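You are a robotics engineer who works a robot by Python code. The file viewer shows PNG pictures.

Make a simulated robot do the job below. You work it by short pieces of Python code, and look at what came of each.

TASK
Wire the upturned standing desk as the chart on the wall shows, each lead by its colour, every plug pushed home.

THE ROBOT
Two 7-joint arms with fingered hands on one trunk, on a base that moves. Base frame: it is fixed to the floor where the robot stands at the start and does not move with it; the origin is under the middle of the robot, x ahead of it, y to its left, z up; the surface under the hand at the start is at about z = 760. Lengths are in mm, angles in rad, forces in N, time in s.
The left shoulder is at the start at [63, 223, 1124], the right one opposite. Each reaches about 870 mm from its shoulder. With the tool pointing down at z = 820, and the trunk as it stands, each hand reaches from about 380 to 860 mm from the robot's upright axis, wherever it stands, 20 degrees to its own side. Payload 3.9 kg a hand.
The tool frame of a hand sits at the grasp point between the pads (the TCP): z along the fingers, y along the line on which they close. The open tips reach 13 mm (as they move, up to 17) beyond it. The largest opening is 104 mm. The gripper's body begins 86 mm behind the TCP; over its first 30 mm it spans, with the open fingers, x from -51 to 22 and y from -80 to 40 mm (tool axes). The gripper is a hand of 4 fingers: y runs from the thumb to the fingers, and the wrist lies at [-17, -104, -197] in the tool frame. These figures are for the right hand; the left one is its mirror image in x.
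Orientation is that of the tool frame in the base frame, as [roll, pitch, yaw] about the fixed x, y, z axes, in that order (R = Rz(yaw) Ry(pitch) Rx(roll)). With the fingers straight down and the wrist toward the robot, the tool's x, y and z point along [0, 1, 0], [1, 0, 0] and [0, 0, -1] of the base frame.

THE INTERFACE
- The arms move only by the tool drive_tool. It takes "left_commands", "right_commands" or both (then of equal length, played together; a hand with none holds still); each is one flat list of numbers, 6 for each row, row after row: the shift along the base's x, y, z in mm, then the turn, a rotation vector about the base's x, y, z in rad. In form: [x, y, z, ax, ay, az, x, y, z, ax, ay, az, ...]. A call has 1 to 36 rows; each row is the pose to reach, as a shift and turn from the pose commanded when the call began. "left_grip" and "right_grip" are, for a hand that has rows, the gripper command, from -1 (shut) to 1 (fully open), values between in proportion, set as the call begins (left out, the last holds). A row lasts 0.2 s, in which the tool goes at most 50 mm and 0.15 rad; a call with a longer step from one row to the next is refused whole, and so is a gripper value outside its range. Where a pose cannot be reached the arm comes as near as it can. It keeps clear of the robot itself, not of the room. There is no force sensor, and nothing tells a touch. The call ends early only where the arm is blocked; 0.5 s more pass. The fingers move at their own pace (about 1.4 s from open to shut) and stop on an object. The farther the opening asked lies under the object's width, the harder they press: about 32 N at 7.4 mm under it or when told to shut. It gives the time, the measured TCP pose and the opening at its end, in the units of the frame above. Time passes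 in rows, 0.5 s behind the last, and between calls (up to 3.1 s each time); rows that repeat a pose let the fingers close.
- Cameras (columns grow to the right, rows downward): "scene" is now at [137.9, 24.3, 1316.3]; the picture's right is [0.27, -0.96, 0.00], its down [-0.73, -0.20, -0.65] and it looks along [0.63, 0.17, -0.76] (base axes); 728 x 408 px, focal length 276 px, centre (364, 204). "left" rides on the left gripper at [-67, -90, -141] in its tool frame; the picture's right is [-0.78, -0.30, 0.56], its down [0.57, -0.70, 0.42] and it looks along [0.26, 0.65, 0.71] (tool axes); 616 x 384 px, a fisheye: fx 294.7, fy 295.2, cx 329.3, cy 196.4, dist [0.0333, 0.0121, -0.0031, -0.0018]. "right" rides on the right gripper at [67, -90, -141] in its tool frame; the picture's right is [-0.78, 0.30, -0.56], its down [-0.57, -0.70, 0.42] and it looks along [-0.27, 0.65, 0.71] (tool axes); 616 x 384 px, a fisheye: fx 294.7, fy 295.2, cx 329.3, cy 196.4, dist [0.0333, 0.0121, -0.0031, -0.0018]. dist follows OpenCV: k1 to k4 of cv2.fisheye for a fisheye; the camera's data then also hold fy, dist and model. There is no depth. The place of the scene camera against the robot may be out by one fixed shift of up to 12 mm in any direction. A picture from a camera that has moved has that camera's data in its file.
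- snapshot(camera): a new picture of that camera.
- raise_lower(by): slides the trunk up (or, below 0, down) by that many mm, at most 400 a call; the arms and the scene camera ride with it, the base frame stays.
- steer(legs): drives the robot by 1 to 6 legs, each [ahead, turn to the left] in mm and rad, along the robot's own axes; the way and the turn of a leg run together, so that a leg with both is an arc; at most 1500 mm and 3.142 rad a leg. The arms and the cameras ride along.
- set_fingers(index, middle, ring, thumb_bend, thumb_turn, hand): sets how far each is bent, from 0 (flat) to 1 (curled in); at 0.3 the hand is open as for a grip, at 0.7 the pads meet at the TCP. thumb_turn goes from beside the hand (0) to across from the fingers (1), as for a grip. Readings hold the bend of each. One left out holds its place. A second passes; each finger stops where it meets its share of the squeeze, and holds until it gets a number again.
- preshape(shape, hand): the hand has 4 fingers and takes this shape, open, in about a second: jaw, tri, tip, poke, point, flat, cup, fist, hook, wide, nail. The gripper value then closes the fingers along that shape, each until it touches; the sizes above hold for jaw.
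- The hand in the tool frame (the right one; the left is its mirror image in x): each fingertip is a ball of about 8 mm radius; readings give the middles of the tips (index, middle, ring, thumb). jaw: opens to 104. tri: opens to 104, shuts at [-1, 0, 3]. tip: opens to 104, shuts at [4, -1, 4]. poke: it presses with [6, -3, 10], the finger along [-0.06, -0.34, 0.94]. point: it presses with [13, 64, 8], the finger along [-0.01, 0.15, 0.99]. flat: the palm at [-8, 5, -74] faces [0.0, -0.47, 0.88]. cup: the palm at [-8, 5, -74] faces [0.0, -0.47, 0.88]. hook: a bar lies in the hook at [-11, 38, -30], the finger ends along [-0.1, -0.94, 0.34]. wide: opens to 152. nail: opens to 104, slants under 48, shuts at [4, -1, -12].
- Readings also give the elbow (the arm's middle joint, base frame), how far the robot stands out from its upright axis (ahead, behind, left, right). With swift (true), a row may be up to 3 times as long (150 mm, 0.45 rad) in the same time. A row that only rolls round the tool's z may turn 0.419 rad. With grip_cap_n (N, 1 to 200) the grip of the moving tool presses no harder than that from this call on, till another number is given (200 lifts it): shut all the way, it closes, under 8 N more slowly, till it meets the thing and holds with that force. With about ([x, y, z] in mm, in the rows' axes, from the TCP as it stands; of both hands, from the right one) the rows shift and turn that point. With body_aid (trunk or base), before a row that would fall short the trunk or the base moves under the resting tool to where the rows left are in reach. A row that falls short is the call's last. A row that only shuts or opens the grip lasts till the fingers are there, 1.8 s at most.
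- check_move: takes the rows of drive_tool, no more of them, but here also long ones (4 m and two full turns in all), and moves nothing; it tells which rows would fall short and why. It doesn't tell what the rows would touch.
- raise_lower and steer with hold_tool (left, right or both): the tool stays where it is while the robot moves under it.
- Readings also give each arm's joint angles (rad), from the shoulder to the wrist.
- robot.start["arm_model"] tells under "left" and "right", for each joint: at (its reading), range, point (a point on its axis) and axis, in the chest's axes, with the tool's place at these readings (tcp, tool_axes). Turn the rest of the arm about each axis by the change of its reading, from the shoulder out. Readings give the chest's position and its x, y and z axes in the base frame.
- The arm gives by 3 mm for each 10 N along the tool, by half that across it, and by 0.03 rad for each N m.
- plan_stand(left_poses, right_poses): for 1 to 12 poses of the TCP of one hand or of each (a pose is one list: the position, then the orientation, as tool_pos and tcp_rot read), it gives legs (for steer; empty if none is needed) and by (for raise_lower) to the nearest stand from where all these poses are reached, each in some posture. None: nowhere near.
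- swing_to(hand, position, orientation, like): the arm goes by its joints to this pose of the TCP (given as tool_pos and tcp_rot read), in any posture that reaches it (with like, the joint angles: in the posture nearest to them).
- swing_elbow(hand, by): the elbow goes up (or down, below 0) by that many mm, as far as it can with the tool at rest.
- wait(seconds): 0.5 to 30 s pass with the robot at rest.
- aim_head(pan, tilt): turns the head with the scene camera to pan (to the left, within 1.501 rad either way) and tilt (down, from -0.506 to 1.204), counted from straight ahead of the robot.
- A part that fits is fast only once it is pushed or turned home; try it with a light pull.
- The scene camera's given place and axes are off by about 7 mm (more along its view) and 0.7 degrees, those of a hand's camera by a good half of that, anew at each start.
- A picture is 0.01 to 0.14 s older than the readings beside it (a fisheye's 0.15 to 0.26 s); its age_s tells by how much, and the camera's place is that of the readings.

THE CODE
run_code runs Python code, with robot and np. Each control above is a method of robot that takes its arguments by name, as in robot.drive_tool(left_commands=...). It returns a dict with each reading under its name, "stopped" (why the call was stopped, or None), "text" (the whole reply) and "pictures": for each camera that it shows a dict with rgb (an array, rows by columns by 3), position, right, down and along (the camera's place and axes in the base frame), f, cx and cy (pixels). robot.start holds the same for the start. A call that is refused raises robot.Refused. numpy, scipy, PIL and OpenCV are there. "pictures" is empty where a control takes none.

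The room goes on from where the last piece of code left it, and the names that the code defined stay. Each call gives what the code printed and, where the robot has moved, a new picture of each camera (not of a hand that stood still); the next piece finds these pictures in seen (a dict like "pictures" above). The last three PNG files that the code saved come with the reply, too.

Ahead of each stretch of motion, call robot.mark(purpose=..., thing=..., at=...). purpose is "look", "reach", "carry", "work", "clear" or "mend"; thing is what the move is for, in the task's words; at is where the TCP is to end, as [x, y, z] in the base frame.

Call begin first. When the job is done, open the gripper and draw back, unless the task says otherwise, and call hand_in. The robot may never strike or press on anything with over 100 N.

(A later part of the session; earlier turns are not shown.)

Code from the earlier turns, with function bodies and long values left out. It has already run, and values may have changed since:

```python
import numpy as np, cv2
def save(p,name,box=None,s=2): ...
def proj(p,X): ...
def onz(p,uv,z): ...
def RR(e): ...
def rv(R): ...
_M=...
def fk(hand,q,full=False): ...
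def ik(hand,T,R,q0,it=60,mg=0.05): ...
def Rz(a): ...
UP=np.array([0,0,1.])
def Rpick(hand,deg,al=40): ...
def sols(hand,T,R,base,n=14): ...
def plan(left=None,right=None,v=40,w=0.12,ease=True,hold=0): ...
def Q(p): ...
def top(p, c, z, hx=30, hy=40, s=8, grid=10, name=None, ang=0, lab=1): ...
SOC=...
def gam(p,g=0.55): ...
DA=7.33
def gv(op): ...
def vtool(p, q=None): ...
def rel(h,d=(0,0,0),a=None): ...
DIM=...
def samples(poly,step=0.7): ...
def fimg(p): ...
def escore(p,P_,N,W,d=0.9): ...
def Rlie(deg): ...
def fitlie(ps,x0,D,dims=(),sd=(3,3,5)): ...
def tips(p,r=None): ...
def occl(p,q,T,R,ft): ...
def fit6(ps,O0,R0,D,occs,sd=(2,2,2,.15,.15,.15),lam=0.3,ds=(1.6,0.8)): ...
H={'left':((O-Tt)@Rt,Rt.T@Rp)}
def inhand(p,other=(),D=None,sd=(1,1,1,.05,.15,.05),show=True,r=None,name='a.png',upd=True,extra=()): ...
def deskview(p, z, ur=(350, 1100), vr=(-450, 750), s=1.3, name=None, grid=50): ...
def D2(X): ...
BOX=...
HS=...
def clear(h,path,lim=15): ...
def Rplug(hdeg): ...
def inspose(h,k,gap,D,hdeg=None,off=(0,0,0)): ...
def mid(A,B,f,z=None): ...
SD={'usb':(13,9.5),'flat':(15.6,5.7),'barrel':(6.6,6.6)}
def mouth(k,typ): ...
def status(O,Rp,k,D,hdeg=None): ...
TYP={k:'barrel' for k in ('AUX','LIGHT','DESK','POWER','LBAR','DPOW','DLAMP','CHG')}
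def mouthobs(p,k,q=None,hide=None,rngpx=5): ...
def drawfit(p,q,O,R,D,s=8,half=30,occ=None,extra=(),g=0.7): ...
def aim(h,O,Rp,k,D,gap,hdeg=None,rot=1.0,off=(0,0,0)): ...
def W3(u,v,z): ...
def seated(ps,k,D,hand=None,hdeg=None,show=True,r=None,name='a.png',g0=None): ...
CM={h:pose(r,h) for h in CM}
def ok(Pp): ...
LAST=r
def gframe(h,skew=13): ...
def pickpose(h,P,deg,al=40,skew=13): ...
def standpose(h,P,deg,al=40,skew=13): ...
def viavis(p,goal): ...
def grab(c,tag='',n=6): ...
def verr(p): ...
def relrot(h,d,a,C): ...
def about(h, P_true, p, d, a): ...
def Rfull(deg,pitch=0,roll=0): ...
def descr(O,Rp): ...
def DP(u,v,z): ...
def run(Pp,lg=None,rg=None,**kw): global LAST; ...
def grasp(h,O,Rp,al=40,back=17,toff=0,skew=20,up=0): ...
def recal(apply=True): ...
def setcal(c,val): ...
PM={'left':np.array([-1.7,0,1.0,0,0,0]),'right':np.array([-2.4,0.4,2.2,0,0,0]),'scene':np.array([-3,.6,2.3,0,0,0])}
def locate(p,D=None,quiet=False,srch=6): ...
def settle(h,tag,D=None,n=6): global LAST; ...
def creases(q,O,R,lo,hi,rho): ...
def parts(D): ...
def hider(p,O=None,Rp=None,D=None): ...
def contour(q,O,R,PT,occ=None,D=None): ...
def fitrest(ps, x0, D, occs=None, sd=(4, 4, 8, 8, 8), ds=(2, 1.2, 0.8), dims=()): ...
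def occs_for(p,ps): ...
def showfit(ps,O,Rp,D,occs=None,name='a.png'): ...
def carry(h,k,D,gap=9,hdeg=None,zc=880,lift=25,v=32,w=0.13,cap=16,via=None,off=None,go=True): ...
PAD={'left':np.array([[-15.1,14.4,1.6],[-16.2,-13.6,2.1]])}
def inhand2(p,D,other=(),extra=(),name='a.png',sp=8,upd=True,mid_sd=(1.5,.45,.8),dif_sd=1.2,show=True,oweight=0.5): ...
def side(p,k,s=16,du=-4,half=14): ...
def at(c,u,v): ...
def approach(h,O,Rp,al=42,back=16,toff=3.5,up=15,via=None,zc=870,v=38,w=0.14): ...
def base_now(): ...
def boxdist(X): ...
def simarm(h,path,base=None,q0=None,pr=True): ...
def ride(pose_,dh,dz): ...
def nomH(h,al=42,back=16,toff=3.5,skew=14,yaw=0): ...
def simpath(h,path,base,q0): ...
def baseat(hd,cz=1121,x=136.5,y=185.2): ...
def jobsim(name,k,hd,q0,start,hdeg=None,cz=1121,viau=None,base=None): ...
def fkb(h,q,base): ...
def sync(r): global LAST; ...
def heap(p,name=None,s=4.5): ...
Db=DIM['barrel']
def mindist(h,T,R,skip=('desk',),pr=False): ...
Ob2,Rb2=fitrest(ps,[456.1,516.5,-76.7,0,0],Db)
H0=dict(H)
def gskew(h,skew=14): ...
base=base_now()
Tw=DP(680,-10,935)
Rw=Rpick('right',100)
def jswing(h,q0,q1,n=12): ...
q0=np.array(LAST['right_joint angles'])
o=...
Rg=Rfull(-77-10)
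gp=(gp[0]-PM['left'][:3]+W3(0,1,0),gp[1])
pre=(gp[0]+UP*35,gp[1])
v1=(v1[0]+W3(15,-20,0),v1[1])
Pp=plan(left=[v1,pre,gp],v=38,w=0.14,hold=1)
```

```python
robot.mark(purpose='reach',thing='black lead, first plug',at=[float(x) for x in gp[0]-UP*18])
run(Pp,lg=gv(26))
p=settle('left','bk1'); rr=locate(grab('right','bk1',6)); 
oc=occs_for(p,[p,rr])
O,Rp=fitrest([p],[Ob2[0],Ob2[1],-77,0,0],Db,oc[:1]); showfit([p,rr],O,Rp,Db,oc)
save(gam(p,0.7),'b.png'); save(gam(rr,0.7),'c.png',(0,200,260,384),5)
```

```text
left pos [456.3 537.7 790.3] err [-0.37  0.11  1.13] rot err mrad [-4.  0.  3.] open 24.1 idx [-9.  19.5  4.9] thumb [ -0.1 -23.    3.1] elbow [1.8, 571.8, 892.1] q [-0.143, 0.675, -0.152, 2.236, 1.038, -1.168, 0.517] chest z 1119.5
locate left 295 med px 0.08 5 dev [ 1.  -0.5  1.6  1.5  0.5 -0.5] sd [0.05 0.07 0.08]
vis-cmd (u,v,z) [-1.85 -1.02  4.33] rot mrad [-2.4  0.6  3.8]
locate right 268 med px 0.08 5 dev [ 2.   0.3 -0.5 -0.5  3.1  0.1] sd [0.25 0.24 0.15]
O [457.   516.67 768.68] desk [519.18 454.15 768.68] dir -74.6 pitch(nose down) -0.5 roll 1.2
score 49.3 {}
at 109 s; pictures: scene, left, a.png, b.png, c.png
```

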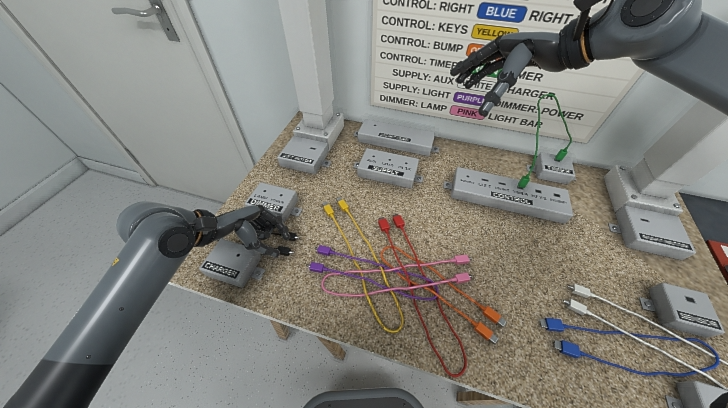

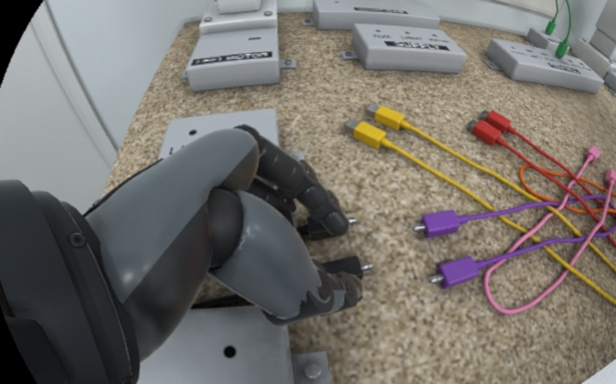

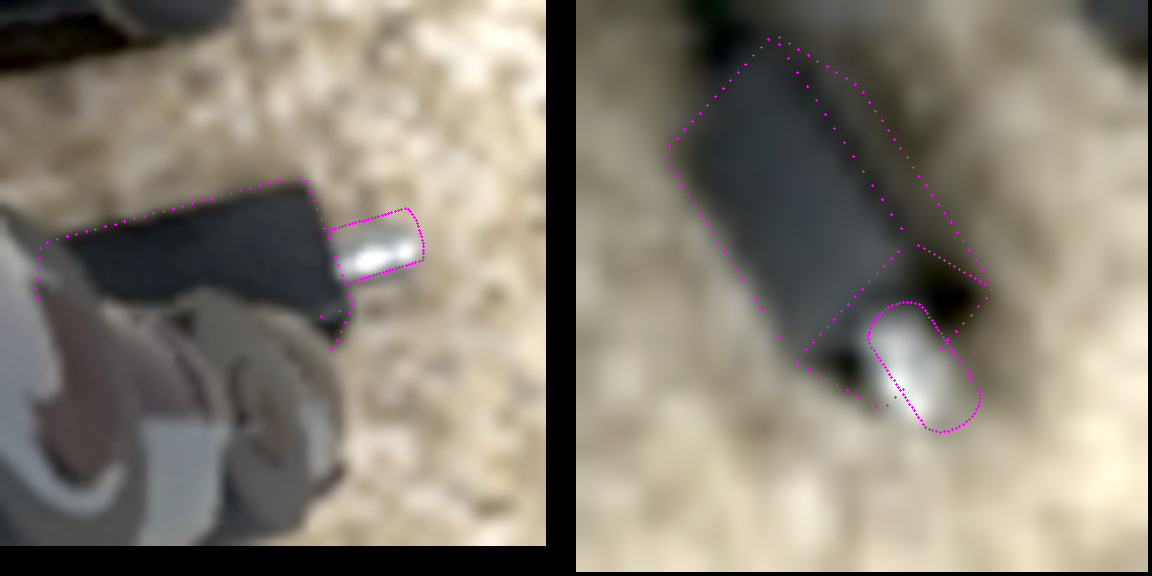

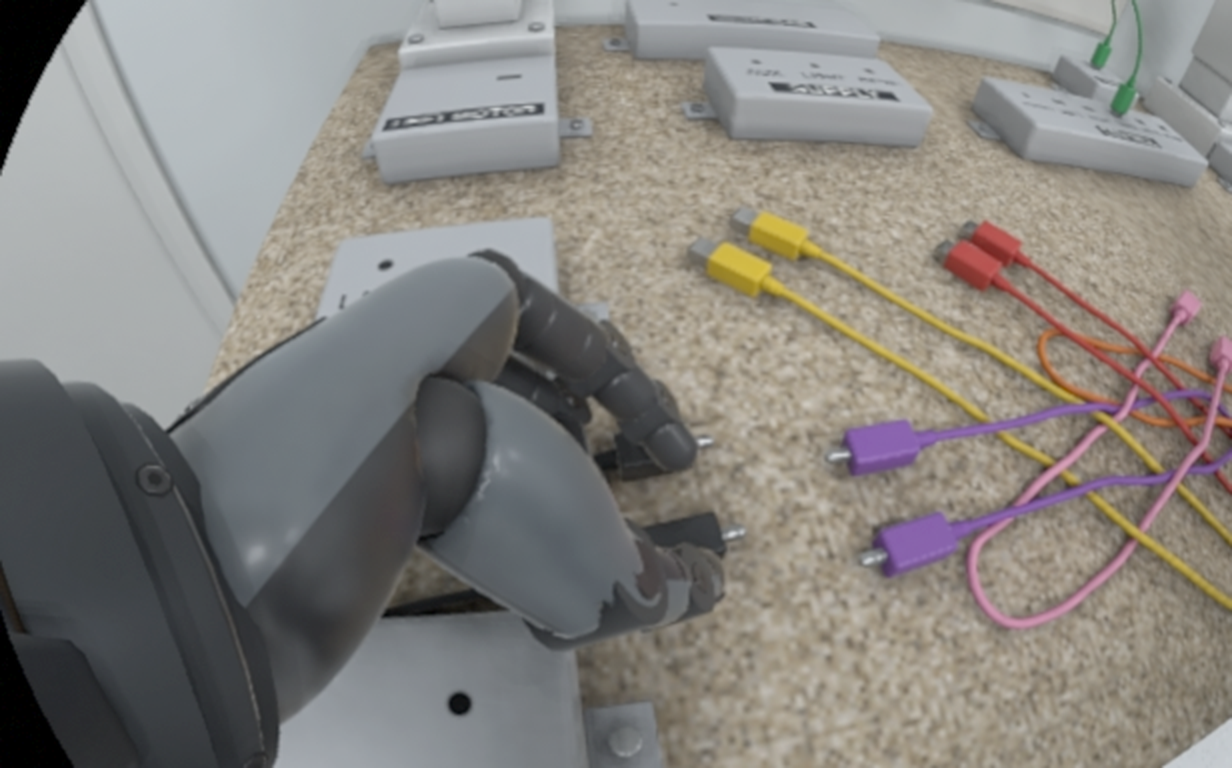

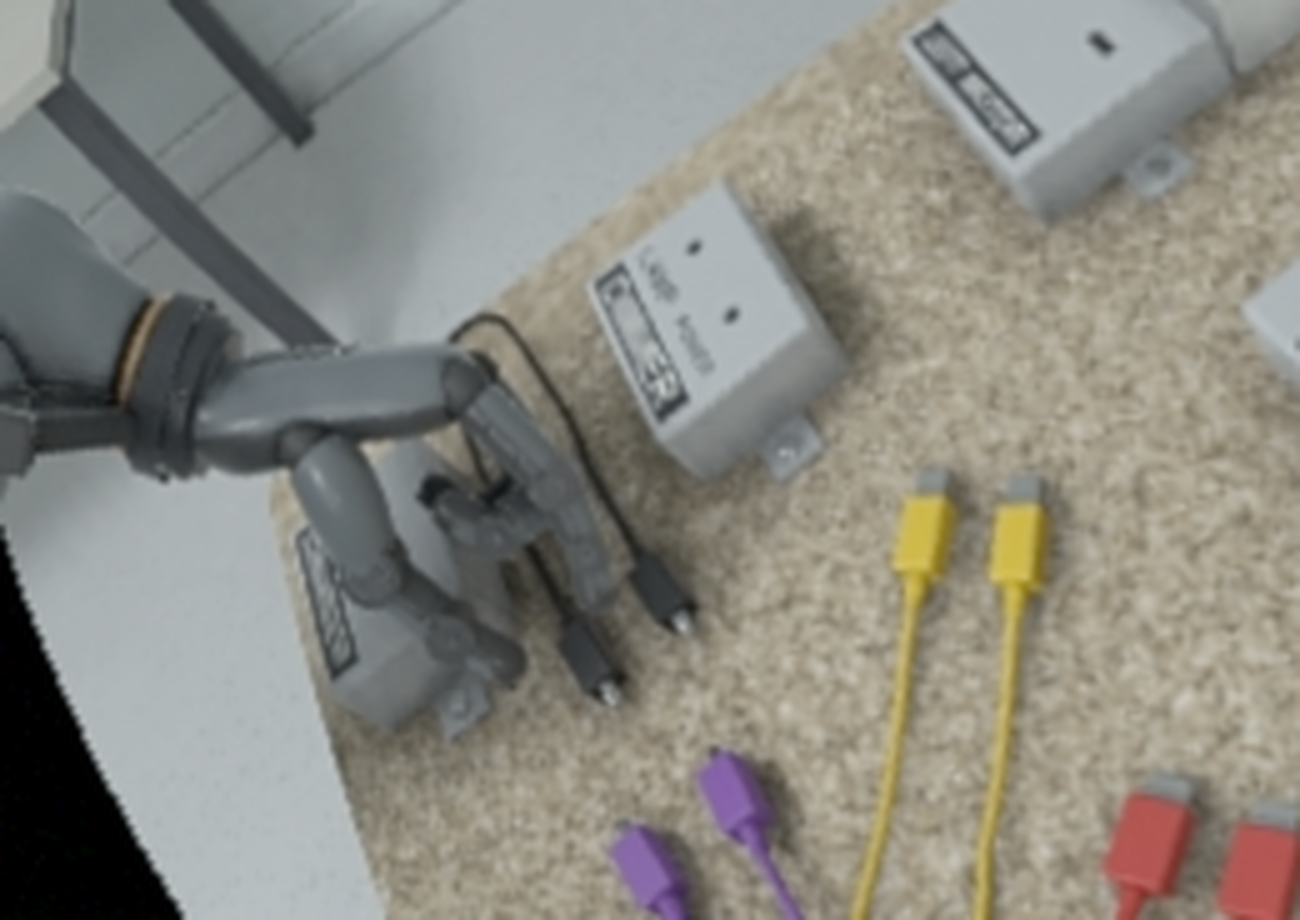

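```python
O,Rp=fitrest([p,rr],[O[0],O[1],-75,0,0],Db,oc)
print({k:(u-proj(Q(p),SOC[k])).round(1).tolist() for k,u in p['obs'].items()},{k:(u-proj(Q(rr),SOC[k])).round(1).tolist() for k,u in rr['obs'].items()})
for k in ('CHG','DLAMP'):
    for x in (p,rr):
        try:
            uv=mouthobs(x,k,Q(x),None,7); print(k,x['cam'],None if uv is None else D2(onz(Q(x),uv,SOC[k][2]))-D2(SOC[k]))
        except Exception as e: print(k,e)
pbk=p; rbk=rr
s=locate(grab('scene','bk1',6))
Df=DIM['flat']
a=DP(688,255,0); b=DP(667,286,0)
fR=fitrest([p,rr,s],[a[0],a[1],42,0,0],Df,dims=('L','W','T','l','w','t')); showfit([p,rr,s],*fR,name='a.png')
fL=fitrest([p,rr,s],[b[0],b[1],42,0,0],Df,dims=('L','W','T','l','w','t')); showfit([p,rr,s],*fL,name='b.png')
```

```text
O [456.75 516.64 769.07] desk [518.94 454.15 769.07] dir -75.2 pitch(nose down) -1.6 roll -0.1
score 48.3 {}
{'AUX': [0.1, -0.0], 'DESK': [0.1, -0.0], 'LMOT': [-0.1, 0.0], 'DLAMP': [0.4, -0.2], 'CHG': [0.2, -0.1]} {'AUX': [-0.1, 0.1], 'LIGHT': [-0.1, -0.0], 'DESK': [-0.1, 0.0], 'POWER': [0.1, -0.0], 'LEFT': [0.1, 0.0]}
CHG left [ 0.05 -0.1   0.  ]
CHG right None
DLAMP left [ 0.24 -0.27  0.  ]
DLAMP right [0.29 0.03 0.  ]
locate scene 539 med px 0.06 0 dev [ 1.3 -1.7 -0.4  0.3 -0.1  1. ] sd [0.23 0.23 0.16]
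O [641.54 337.98 768.08] desk [679.42 253.36 768.08] dir 42.0 pitch(nose down) 5.1 roll 4.8
score 58.5 {'L': 27.54, 'W': 20.64, 'T': 10.58, 'l': 8.06, 'w': 13.98, 't': 4.85}
O [618.12 365.63 768.41] desk [659.72 283.78 768.41] dir 41.3 pitch(nose down) 2.7 roll 1.7
score 60.0 {'L': 27.15, 'W': 19.98, 'T': 12.09, 'l': 7.98, 'w': 13.67, 't': 4.28}
at 109 s; pictures: a.png, b.png
```

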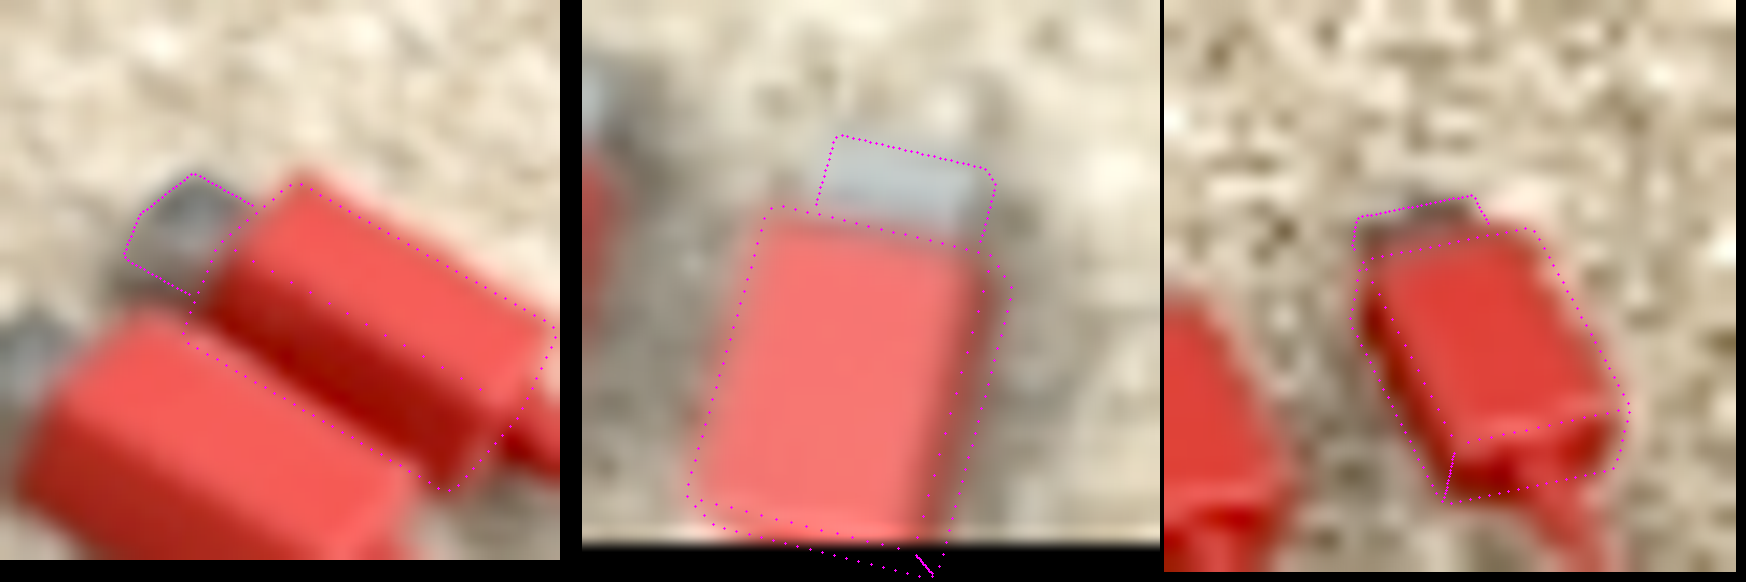

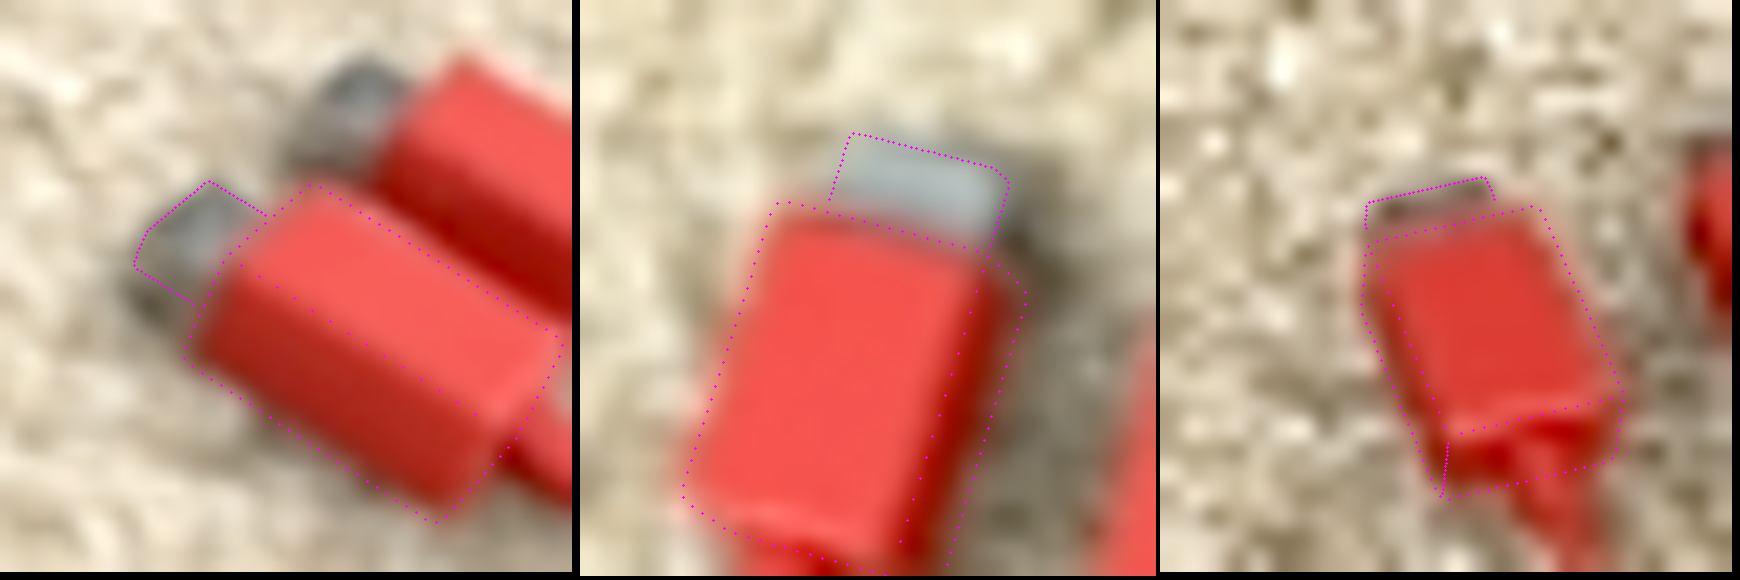

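```python
DIM['flat'].update(L=27.2,W=20,T=12.3,l=8.5,w=14.2,t=4.5)
SOC['DLAMP']=SOC['DLAMP']+W3(0.25,-0.15,0)
top(gam(p,0.7),DP(490,500,0),798.4,50,60,8,10,'a.png',DA)
T,R=vtool(p)
for k,(c,rad) in HS.items(): print(k,D2(T+R@np.array(c,float)).round(0),rad)
print([D2(t).round(1) for t in tips(p)])
for y in (-12,-10,-8,-6): print(y,mindist('left',*grasp('left',O,Rfull(-75.2+y),38,15,3.2,14)))
```

```text
cam [437. 500. 968.] 24
camarm [442. 530. 948.] 14
wrist [417. 594. 951.] 85
flange [458. 565. 901.] 36
palm [495. 545. 876.] 30
palm2 [530. 554. 843.] 20
palm3 [542. 527. 863.] 20
idxMCP [554. 517. 858.] 12
idxPIP [558. 492. 823.] 10
idxDIP [548. 475. 803.] 9
thMCP [484. 496. 841.] 14
thIP [494. 476. 815.] 10
ringPIP [536. 528. 802.] 10
ringDIP [507. 524. 808.] 9
midPIP [546. 506. 808.] 10
[array([540.4, 466.6, 792.6]), array([514.1, 509.7, 823.8]), array([507.6, 529.5, 818.4]), array([497.1, 468.7, 794. ])]
-12 (6.6, 'ringDIP', 'CHG')
-10 (4.1, 'ringDIP', 'CHG')
-8 (1.7, 'ringDIP', 'CHG')
-6 (-0.7, 'ringDIP', 'CHG')
at 109 s; pictures: a.png
```

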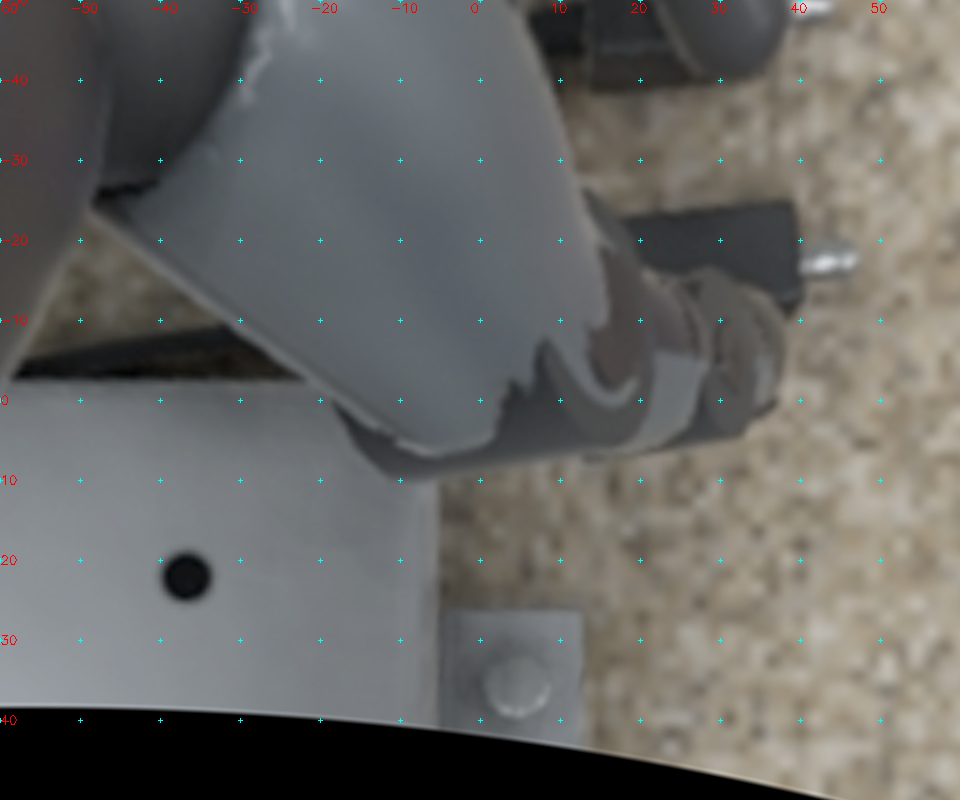

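```python
BOX['CHG']=(418,493,505,597,762,798.4)
O[2]=768.4; Rp=Rfull(-75.2)
def pick(h,p,O,Rp,Rg=None,al=42,back=16,toff=3.5,cap=9,lift=14,D=None):
    goal=grasp(h,O,Rp if Rg is None else Rg,al,back,toff,14); g=viavis(p,goal); gk='lg' if h=='left' else 'rg'
    print('shift',D2(g[0]-CM[h][0]),'turn',np.degrees(rv(g[1]@CM[h][1].T)))
    run(plan(**{h:[(g[0]+UP*7,g[1]),g]},v=6,w=0.03))
    run({h:[g]},**{gk:-1},grip_cap_n=cap)
    H[h]=((O-goal[0])@goal[1],goal[1].T@Rp)
    if lift: run(plan(**{h:[rel(h,[0,0,lift])]},v=6,hold=1),**{gk:-1},grip_cap_n=16)
pick('left',p,O,Rp,Rfull(-85.2),38,15,3.5)
p=settle('left','bk2',Db); rr=locate(grab('right','bk2',6))
O1,R1=inhand(p,[rr],Db,sd=(1.5,1.5,1.5,.08,.15,.15)); descr(O1,R1)
```

```text
shift [  0.08   0.59 -21.23] turn [ 0.14 -0.01  1.58]
left pos [456.8 538.5 770.9] err [0.12 0.31 2.96] rot err mrad [ -3. -10.  -4.] open 25.8 idx [-8.4 18.6  4. ] thumb [ -0.1 -23.    3.1] elbow [-4.5, 562.4, 887.2] q [-0.166, 0.656, -0.178, 2.206, 1.0, -1.115, 0.494] chest z 1120.4
left pos [455.7 536.3 770.5] err [-0.98 -1.89  2.56] rot err mrad [-4.  1. -4.] open 11.0 idx [-8.2 10.8  4. ] thumb [ -0.5 -16.1   2.7] elbow [-1.9, 560.5, 885.8] q [-0.161, 0.658, -0.18, 2.204, 1.002, -1.126, 0.503] chest z 1120.3
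left pos [456.5 538.5 782.9] err [-0.18  0.31  0.96] rot err mrad [-4. -1. -2.] open 10.4 idx [-8.2 10.8  4. ] thumb [  0.5 -15.4   3.3] elbow [-3.0, 566.9, 885.5] q [-0.157, 0.667, -0.166, 2.231, 1.009, -1.145, 0.524] chest z 1120.0
locate left 293 med px 0.08 {'AUX': [0.0, -0.1], 'LIGHT': [-0.1, -0.2], 'DESK': [-0.1, -0.2], 'LMOT': [-0.2, 0.1], 'DPOW': [-0.1, -0.1], 'DLAMP': [0.1, -0.0], 'CHG': [0.2, -0.1]} dev [ 1.5  0.3 -1.1  1.7 -1.7  0.4] sd [0.05 0.06 0.07]
vis-cmd (u,v,z) [-2.17 -1.23  1.39] rot mrad [-3.  -0.4 -2.6]
locate right 266 med px 0.08 5 dev [ 1.5  0.3 -0.1 -0.4  2.6  0.1] sd [0.25 0.24 0.15]
score 45.8 moved in hand [-1.04 -0.32 -0.18] [ 2.21  1.83 -9.54] pads [array([-13.  ,  13.24,   3.55]), array([-14.77, -14.31,   3.08])]
O [455.77 517.32 779.29] desk [518.04 454.94 779.29] dir -85.1 pitch(nose down) 2.0 roll 2.1
at 114 s; pictures: scene, left, a.png
```

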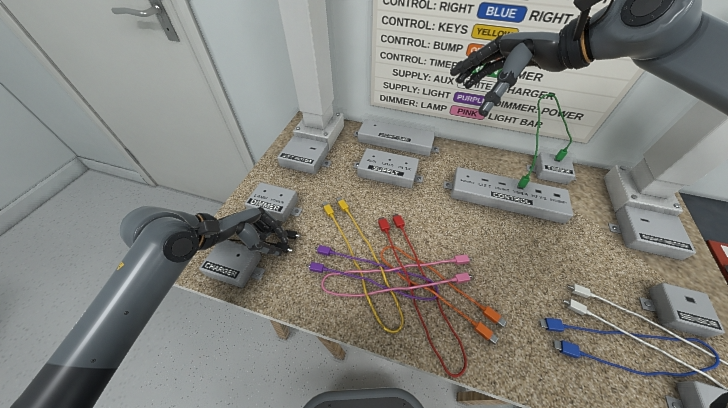

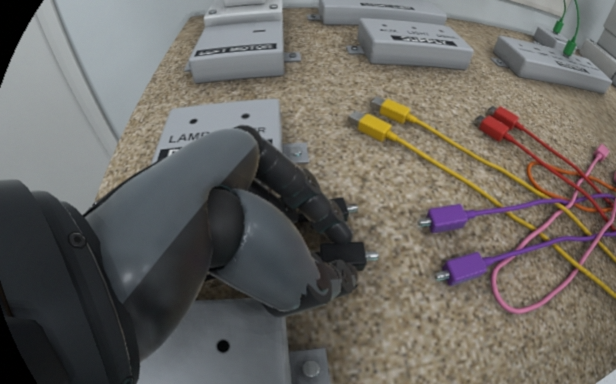

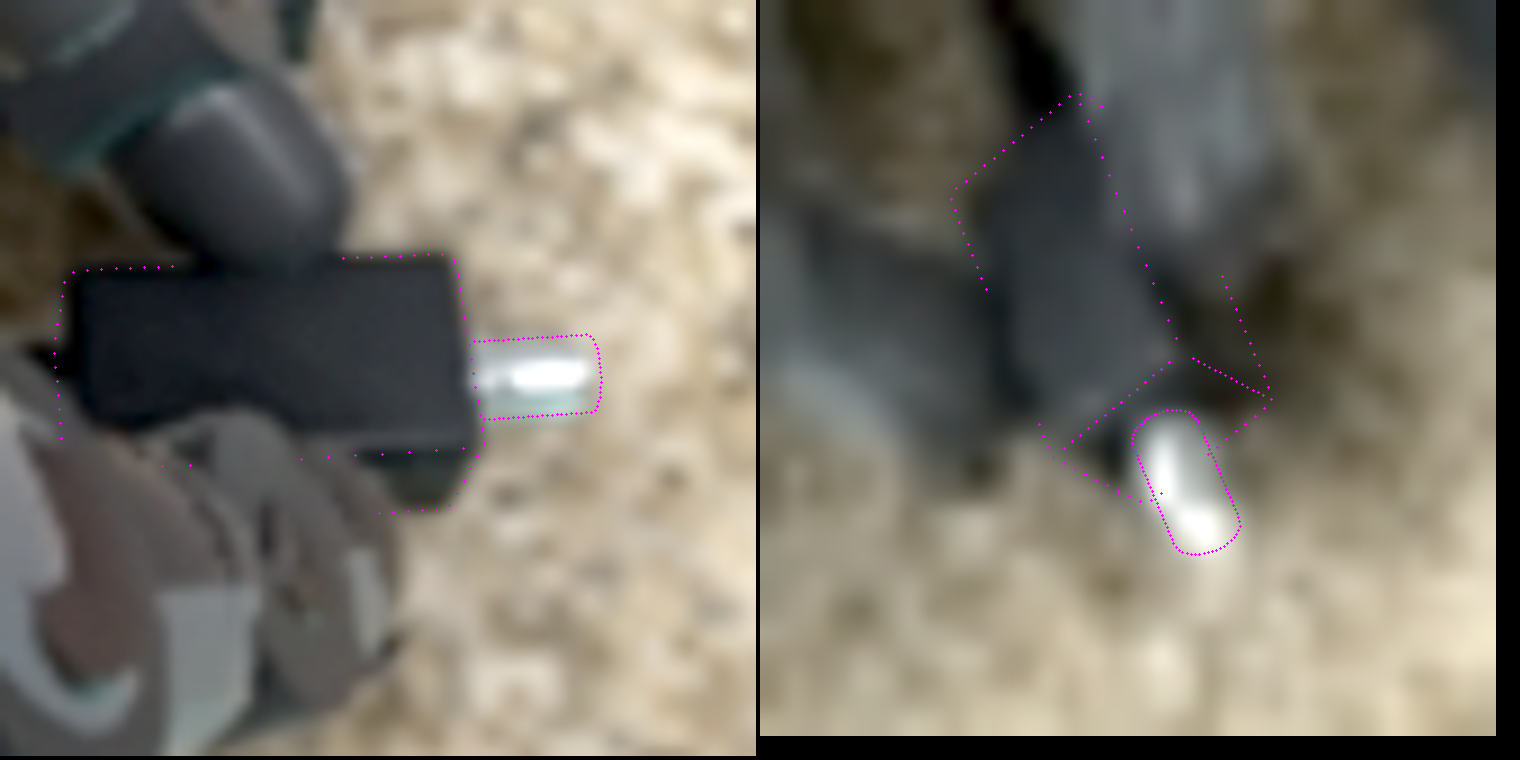

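```python
def setpad(p,O,Rp):
    t=tips(p,p['r']); PAD[p['cam']]=np.array([(t[i]-O)@Rp for i in (0,3)]); print('PAD',PAD[p['cam']])
setpad(p,O1,R1)
for hd in (7,-10):
    tg=inspose('left','DESK',9,Db,hd); A=rel('left',[0,0,25])
    v1=mid(A,tg,0.25,850); v1=(DP(570,385,850),v1[1]); v2=mid(A,tg,0.8,880)
    Pp=carry('left','DESK',Db,9,hd,via=[v1,v2]); simarm('left',Pp['left']); print(ok(Pp), D2(Pp['left'][-1][0]+Pp['left'][-1][1]@np.array([17,-104,-197])))
```

```text
PAD [[-13.    13.24   3.55]
 [-14.77 -14.31   3.08]]
rows 20
clear left []
left fail [] margin 0.15 worst (90, 'fore', 'CHG', 12) end q [ 0.93  0.4  -1.09  1.43  0.87 -0.37 -0.79] elbow [298. 580. 974.]
True [678.74 370.8  954.49]
rows 21
clear left []
left fail [] margin 0.17 worst (90, 'fore', 'CHG', 12) end q [ 0.92  0.3  -0.79  1.25  1.58 -0.72 -1.73] elbow [310. 560. 971.]
True [716.33 413.17 954.49]
at 114 s; pictures: scene
```

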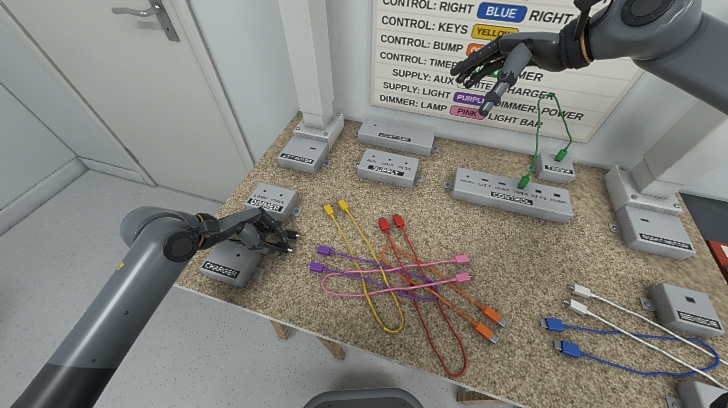

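```python
hd=DA; tg=inspose('left','DESK',9,Db,hd); A=rel('left',[0,0,25])
v1=mid(A,tg,0.25,850); v1=(DP(570,385,850),v1[1]); v2=mid(A,tg,0.8,880)
Pp=carry('left','DESK',Db,9,hd,via=[v1,v2]); assert ok(Pp)
robot.mark(purpose='carry',thing='black lead, first plug to SUPPLY: DESK',at=[float(x) for x in inspose('left','DESK',-8,Db,hd)[0]])
run(Pp,lg=-1,grip_cap_n=16)
p=settle('left','bk3',Db); rr=locate(grab('right','bk3',6)); s=locate(grab('scene','bk3',6))
O,Rp=inhand2(p,Db,[rr],mouth('DESK','barrel')); status(O,Rp,'DESK',Db,hd)
save(s,'b.png')
```

```text
rows 20
clear left []
left pos [794.9 369.2 835.7] err [-0.31 -0.82  0.09] rot err mrad [-2.  5.  0.] open 9.4 idx [-8.2 10.8  4. ] thumb [ -3.  -16.4   3.8] elbow [296.0, 582.1, 976.7] q [0.934, 0.407, -1.096, 1.429, 0.857, -0.374, -0.768] chest z 1120.0
locate left 93 med px 0.12 {'LIGHT': [-0.2, 0.3], 'DESK': [-0.2, -0.6], 'POWER': [0.1, -0.2], 'LEFT': [0.1, -0.1]} dev [-0.6 -1.7  0.3  1.1 -0.2  1. ] sd [0.07 0.07 0.08]
vis-cmd (u,v,z) [-1.46 -1.21  1.93] rot mrad [-1.7  5.8  2. ]
locate right 165 med px 0.07 2 dev [ 1.4  0.1 -0.1 -0.2  2.2  0.1] sd [0.27 0.3  0.16]
locate scene 481 med px 0.06 0 dev [ 1.1 -1.8 -0.4  0.3 -0.2  1.1] sd [0.24 0.26 0.16]
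starts [(np.float64(76.19), np.float64(-1.8)), (np.float64(76.19), np.float64(-1.9)), (np.float64(76.19), np.float64(-1.8))]
pads [[-12.91  13.26   4.38]
 [-14.91 -14.35   5.02]] turn in hand [-1.77 -1.49  6.97]
tip - socket (u,v,z) [-0.09 -4.18  8.45] tilt about (u,v,z) deg [-7.07  1.81  1.9 ]
at 118 s; pictures: scene, left, a.png, b.png
```

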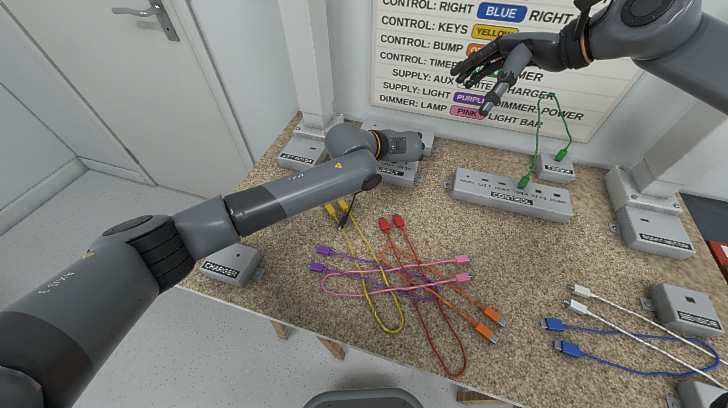

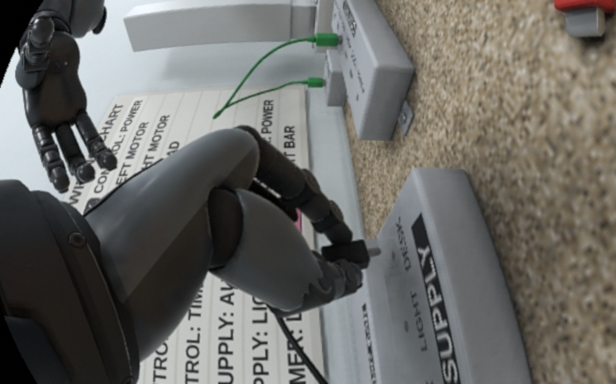

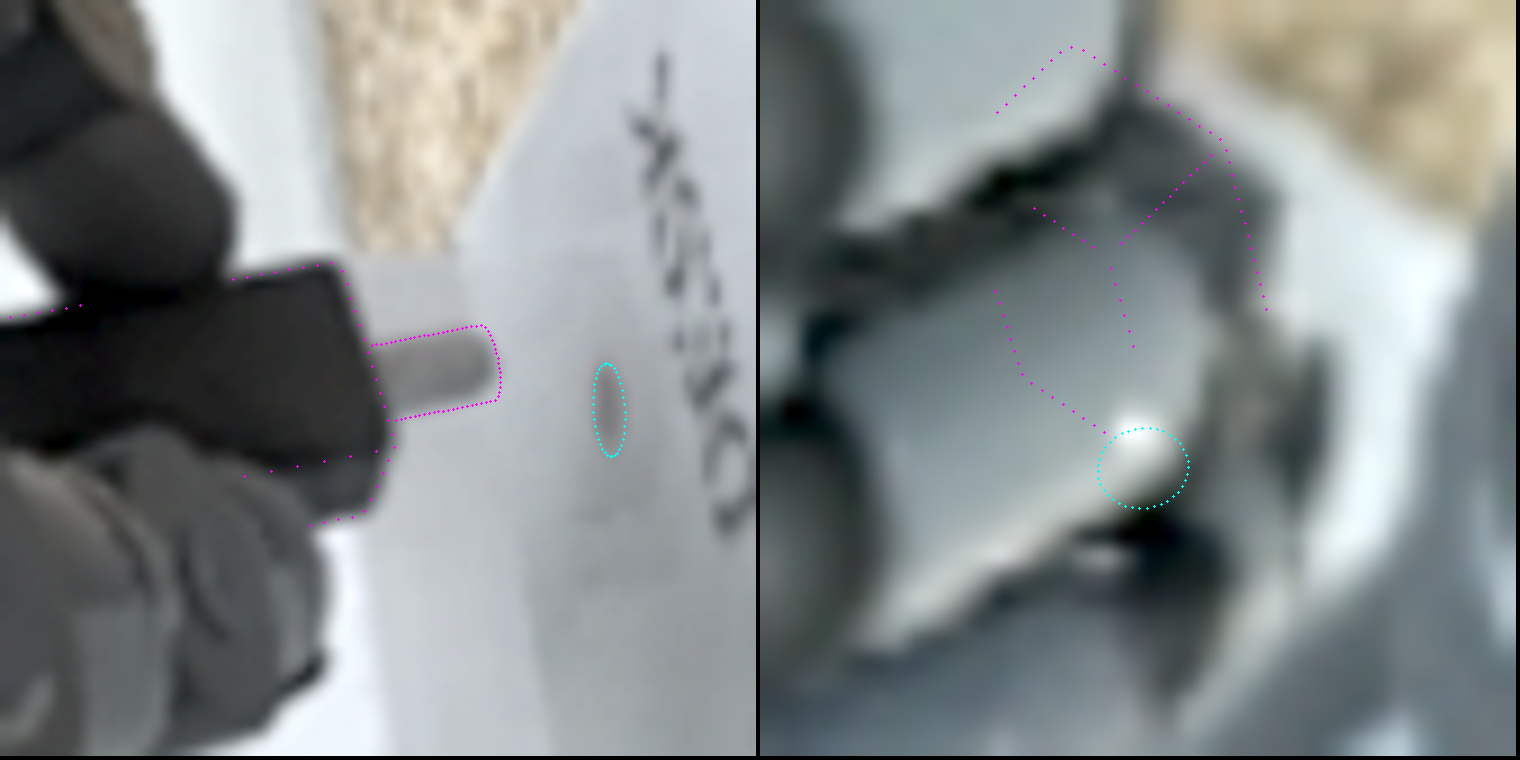

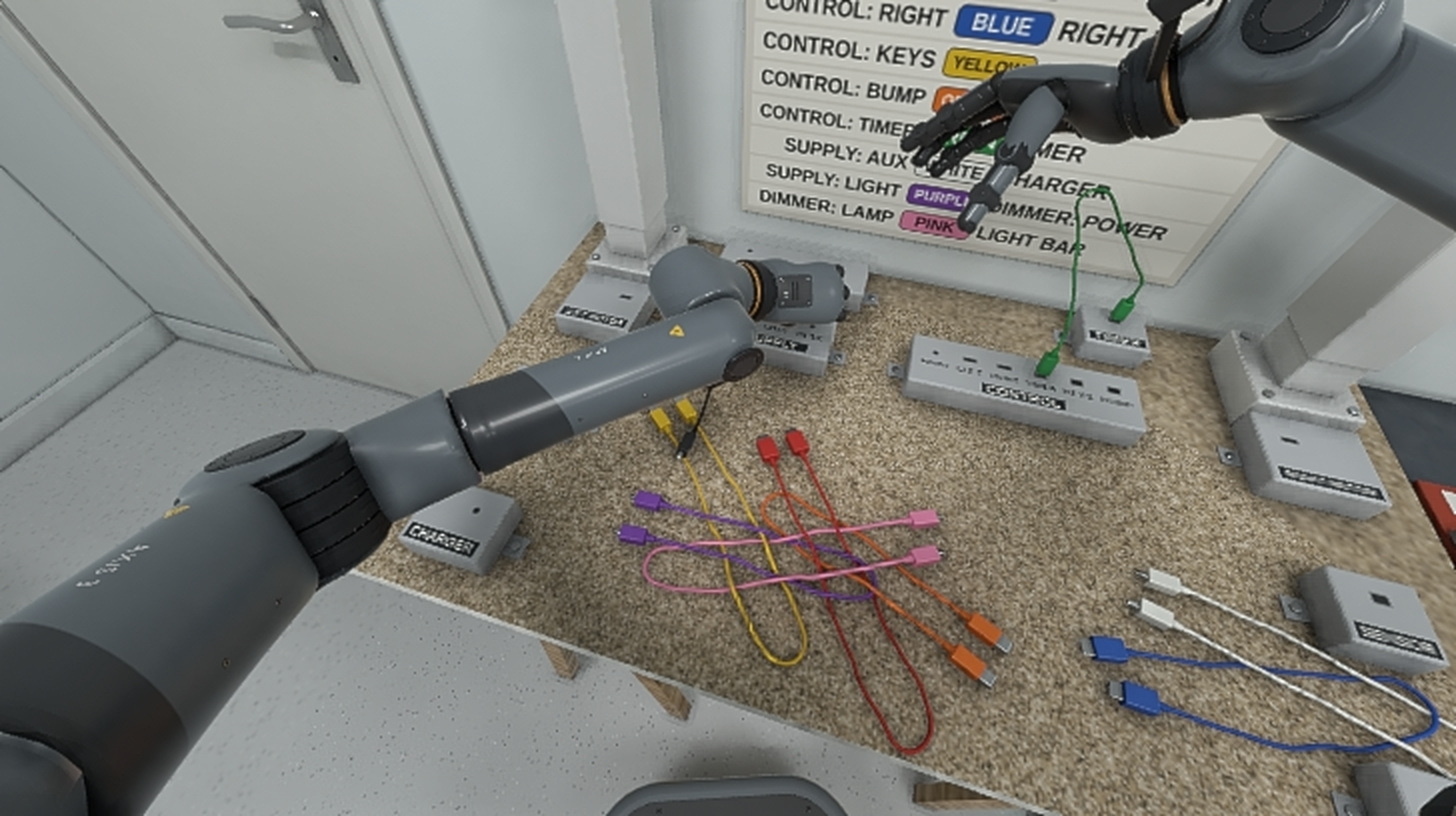

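```python
O,Rp=inhand2(p,Db,[],mouth('DESK','barrel')); status(O,Rp,'DESK',Db,hd)
print(LAST['left_bend'],LAST['left_opening'])
save(gam(p,0.6),'b.png',(250,170,450,330),6)
save(gam(p,0.7),'c.png',(280,10,420,110),9)
```

```text
starts [(np.float64(60.66), np.float64(-0.1)), (np.float64(60.66), np.float64(-0.2)), (np.float64(60.65), np.float64(-0.2))]
pads [[-12.74  13.56   3.8 ]
 [-14.77 -14.06   4.26]] turn in hand [-0.36 -0.01  0.07]
tip - socket (u,v,z) [-0.77 -3.89  8.59] tilt about (u,v,z) deg [-7.13  1.84  2.27]
[0.67, 1.0, 1.0, 0.65, 1.0] 9.4
at 118 s; pictures: a.png, b.png, c.png
```

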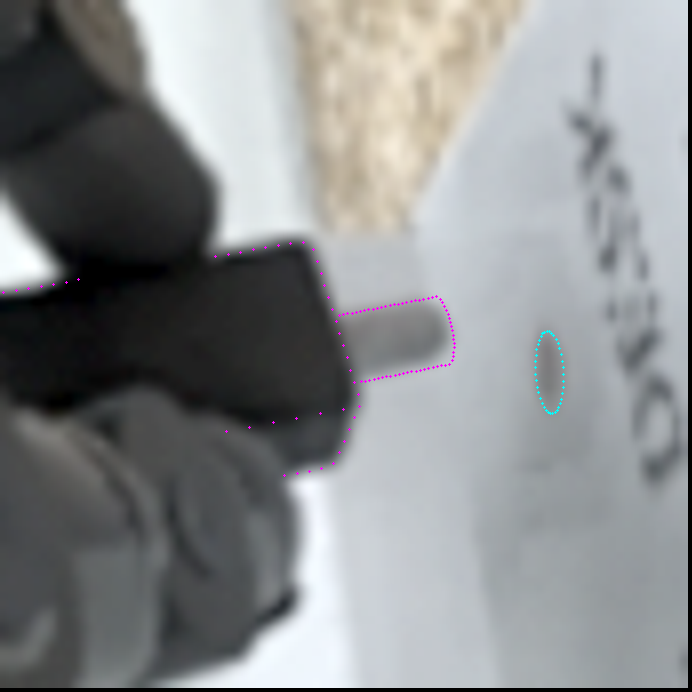

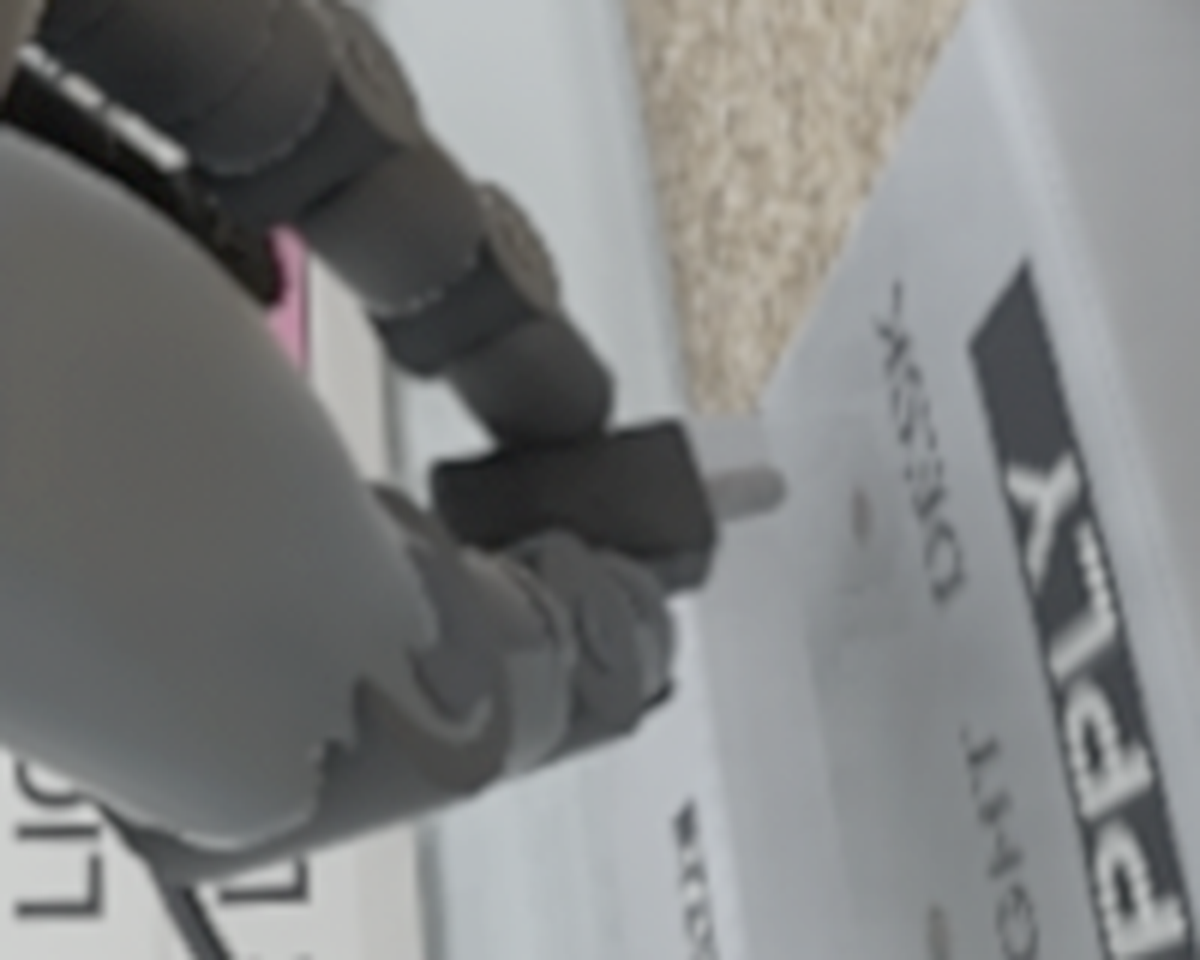

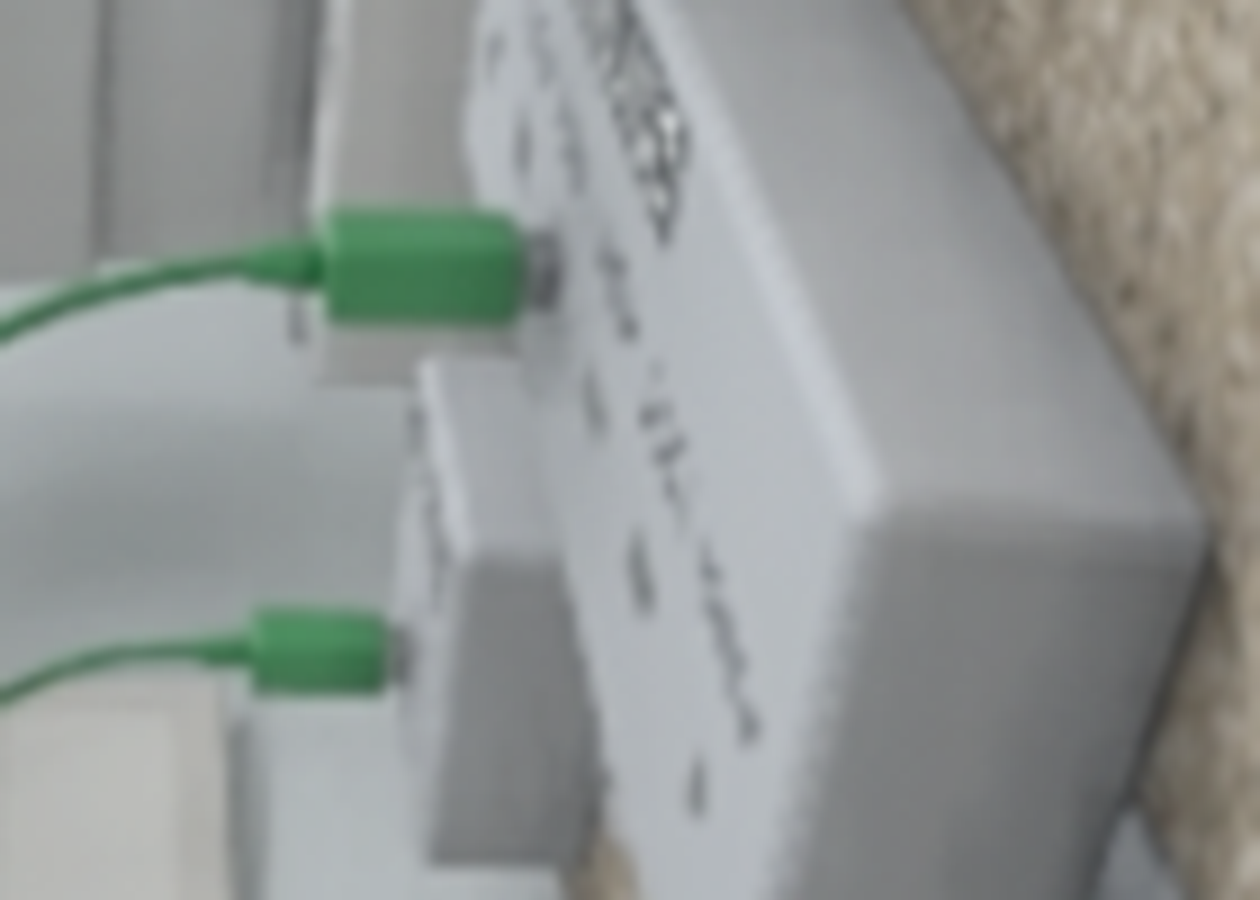

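```python
def look(h,tag,k,D,hd,other=(),show=True):
    p=settle(h,tag,D); ot=[locate(grab(c,tag,6),quiet=True) for c in other]
    O,Rp=inhand2(p,D,ot,mouth(k,TYP[k]),show=show); status(O,Rp,k,D,hd); return p,O,Rp
g=aim('left',O,Rp,'DESK',Db,3.0,hd)
run(plan(left=[g],v=6,w=0.05,hold=1))
p,O,Rp=look('left','bk4','DESK',Db,hd)
```

```text
left pos [793.8 370.1 829.9] err [-1.26 -0.27 -0.23] rot err mrad [2. 5. 2.] open 12.2 idx [-8.2 10.8  4. ] thumb [ -1.1 -15.4   3.4] elbow [300.7, 579.4, 978.7] q [0.96, 0.405, -1.138, 1.428, 0.796, -0.414, -0.799] chest z 1120.0
locate left 90 med px 0.12 {'LIGHT': [-0.1, 0.5], 'POWER': [0.1, -0.0], 'LEFT': [0.0, -0.2]} dev [ 0.6 -1.9  0.5 -3.1 -0.2  2.7] sd [0.07 0.07 0.09]
vis-cmd (u,v,z) [-1.82 -0.95  2.37] rot mrad [0.1 5.9 5.4]
starts [(np.float64(60.03), np.float64(-4.1)), (np.float64(60.09), np.float64(-1.9)), (np.float64(60.09), np.float64(0.1))]
pads [[-12.68  13.38   3.99]
 [-15.68 -13.6    4.2 ]] turn in hand [ 1.53  0.11 -1.79]
tip - socket (u,v,z) [0.33 0.89 4.15] tilt about (u,v,z) deg [ 1.89 -0.09 -1.37]
at 120 s; pictures: scene, left, a.png
```

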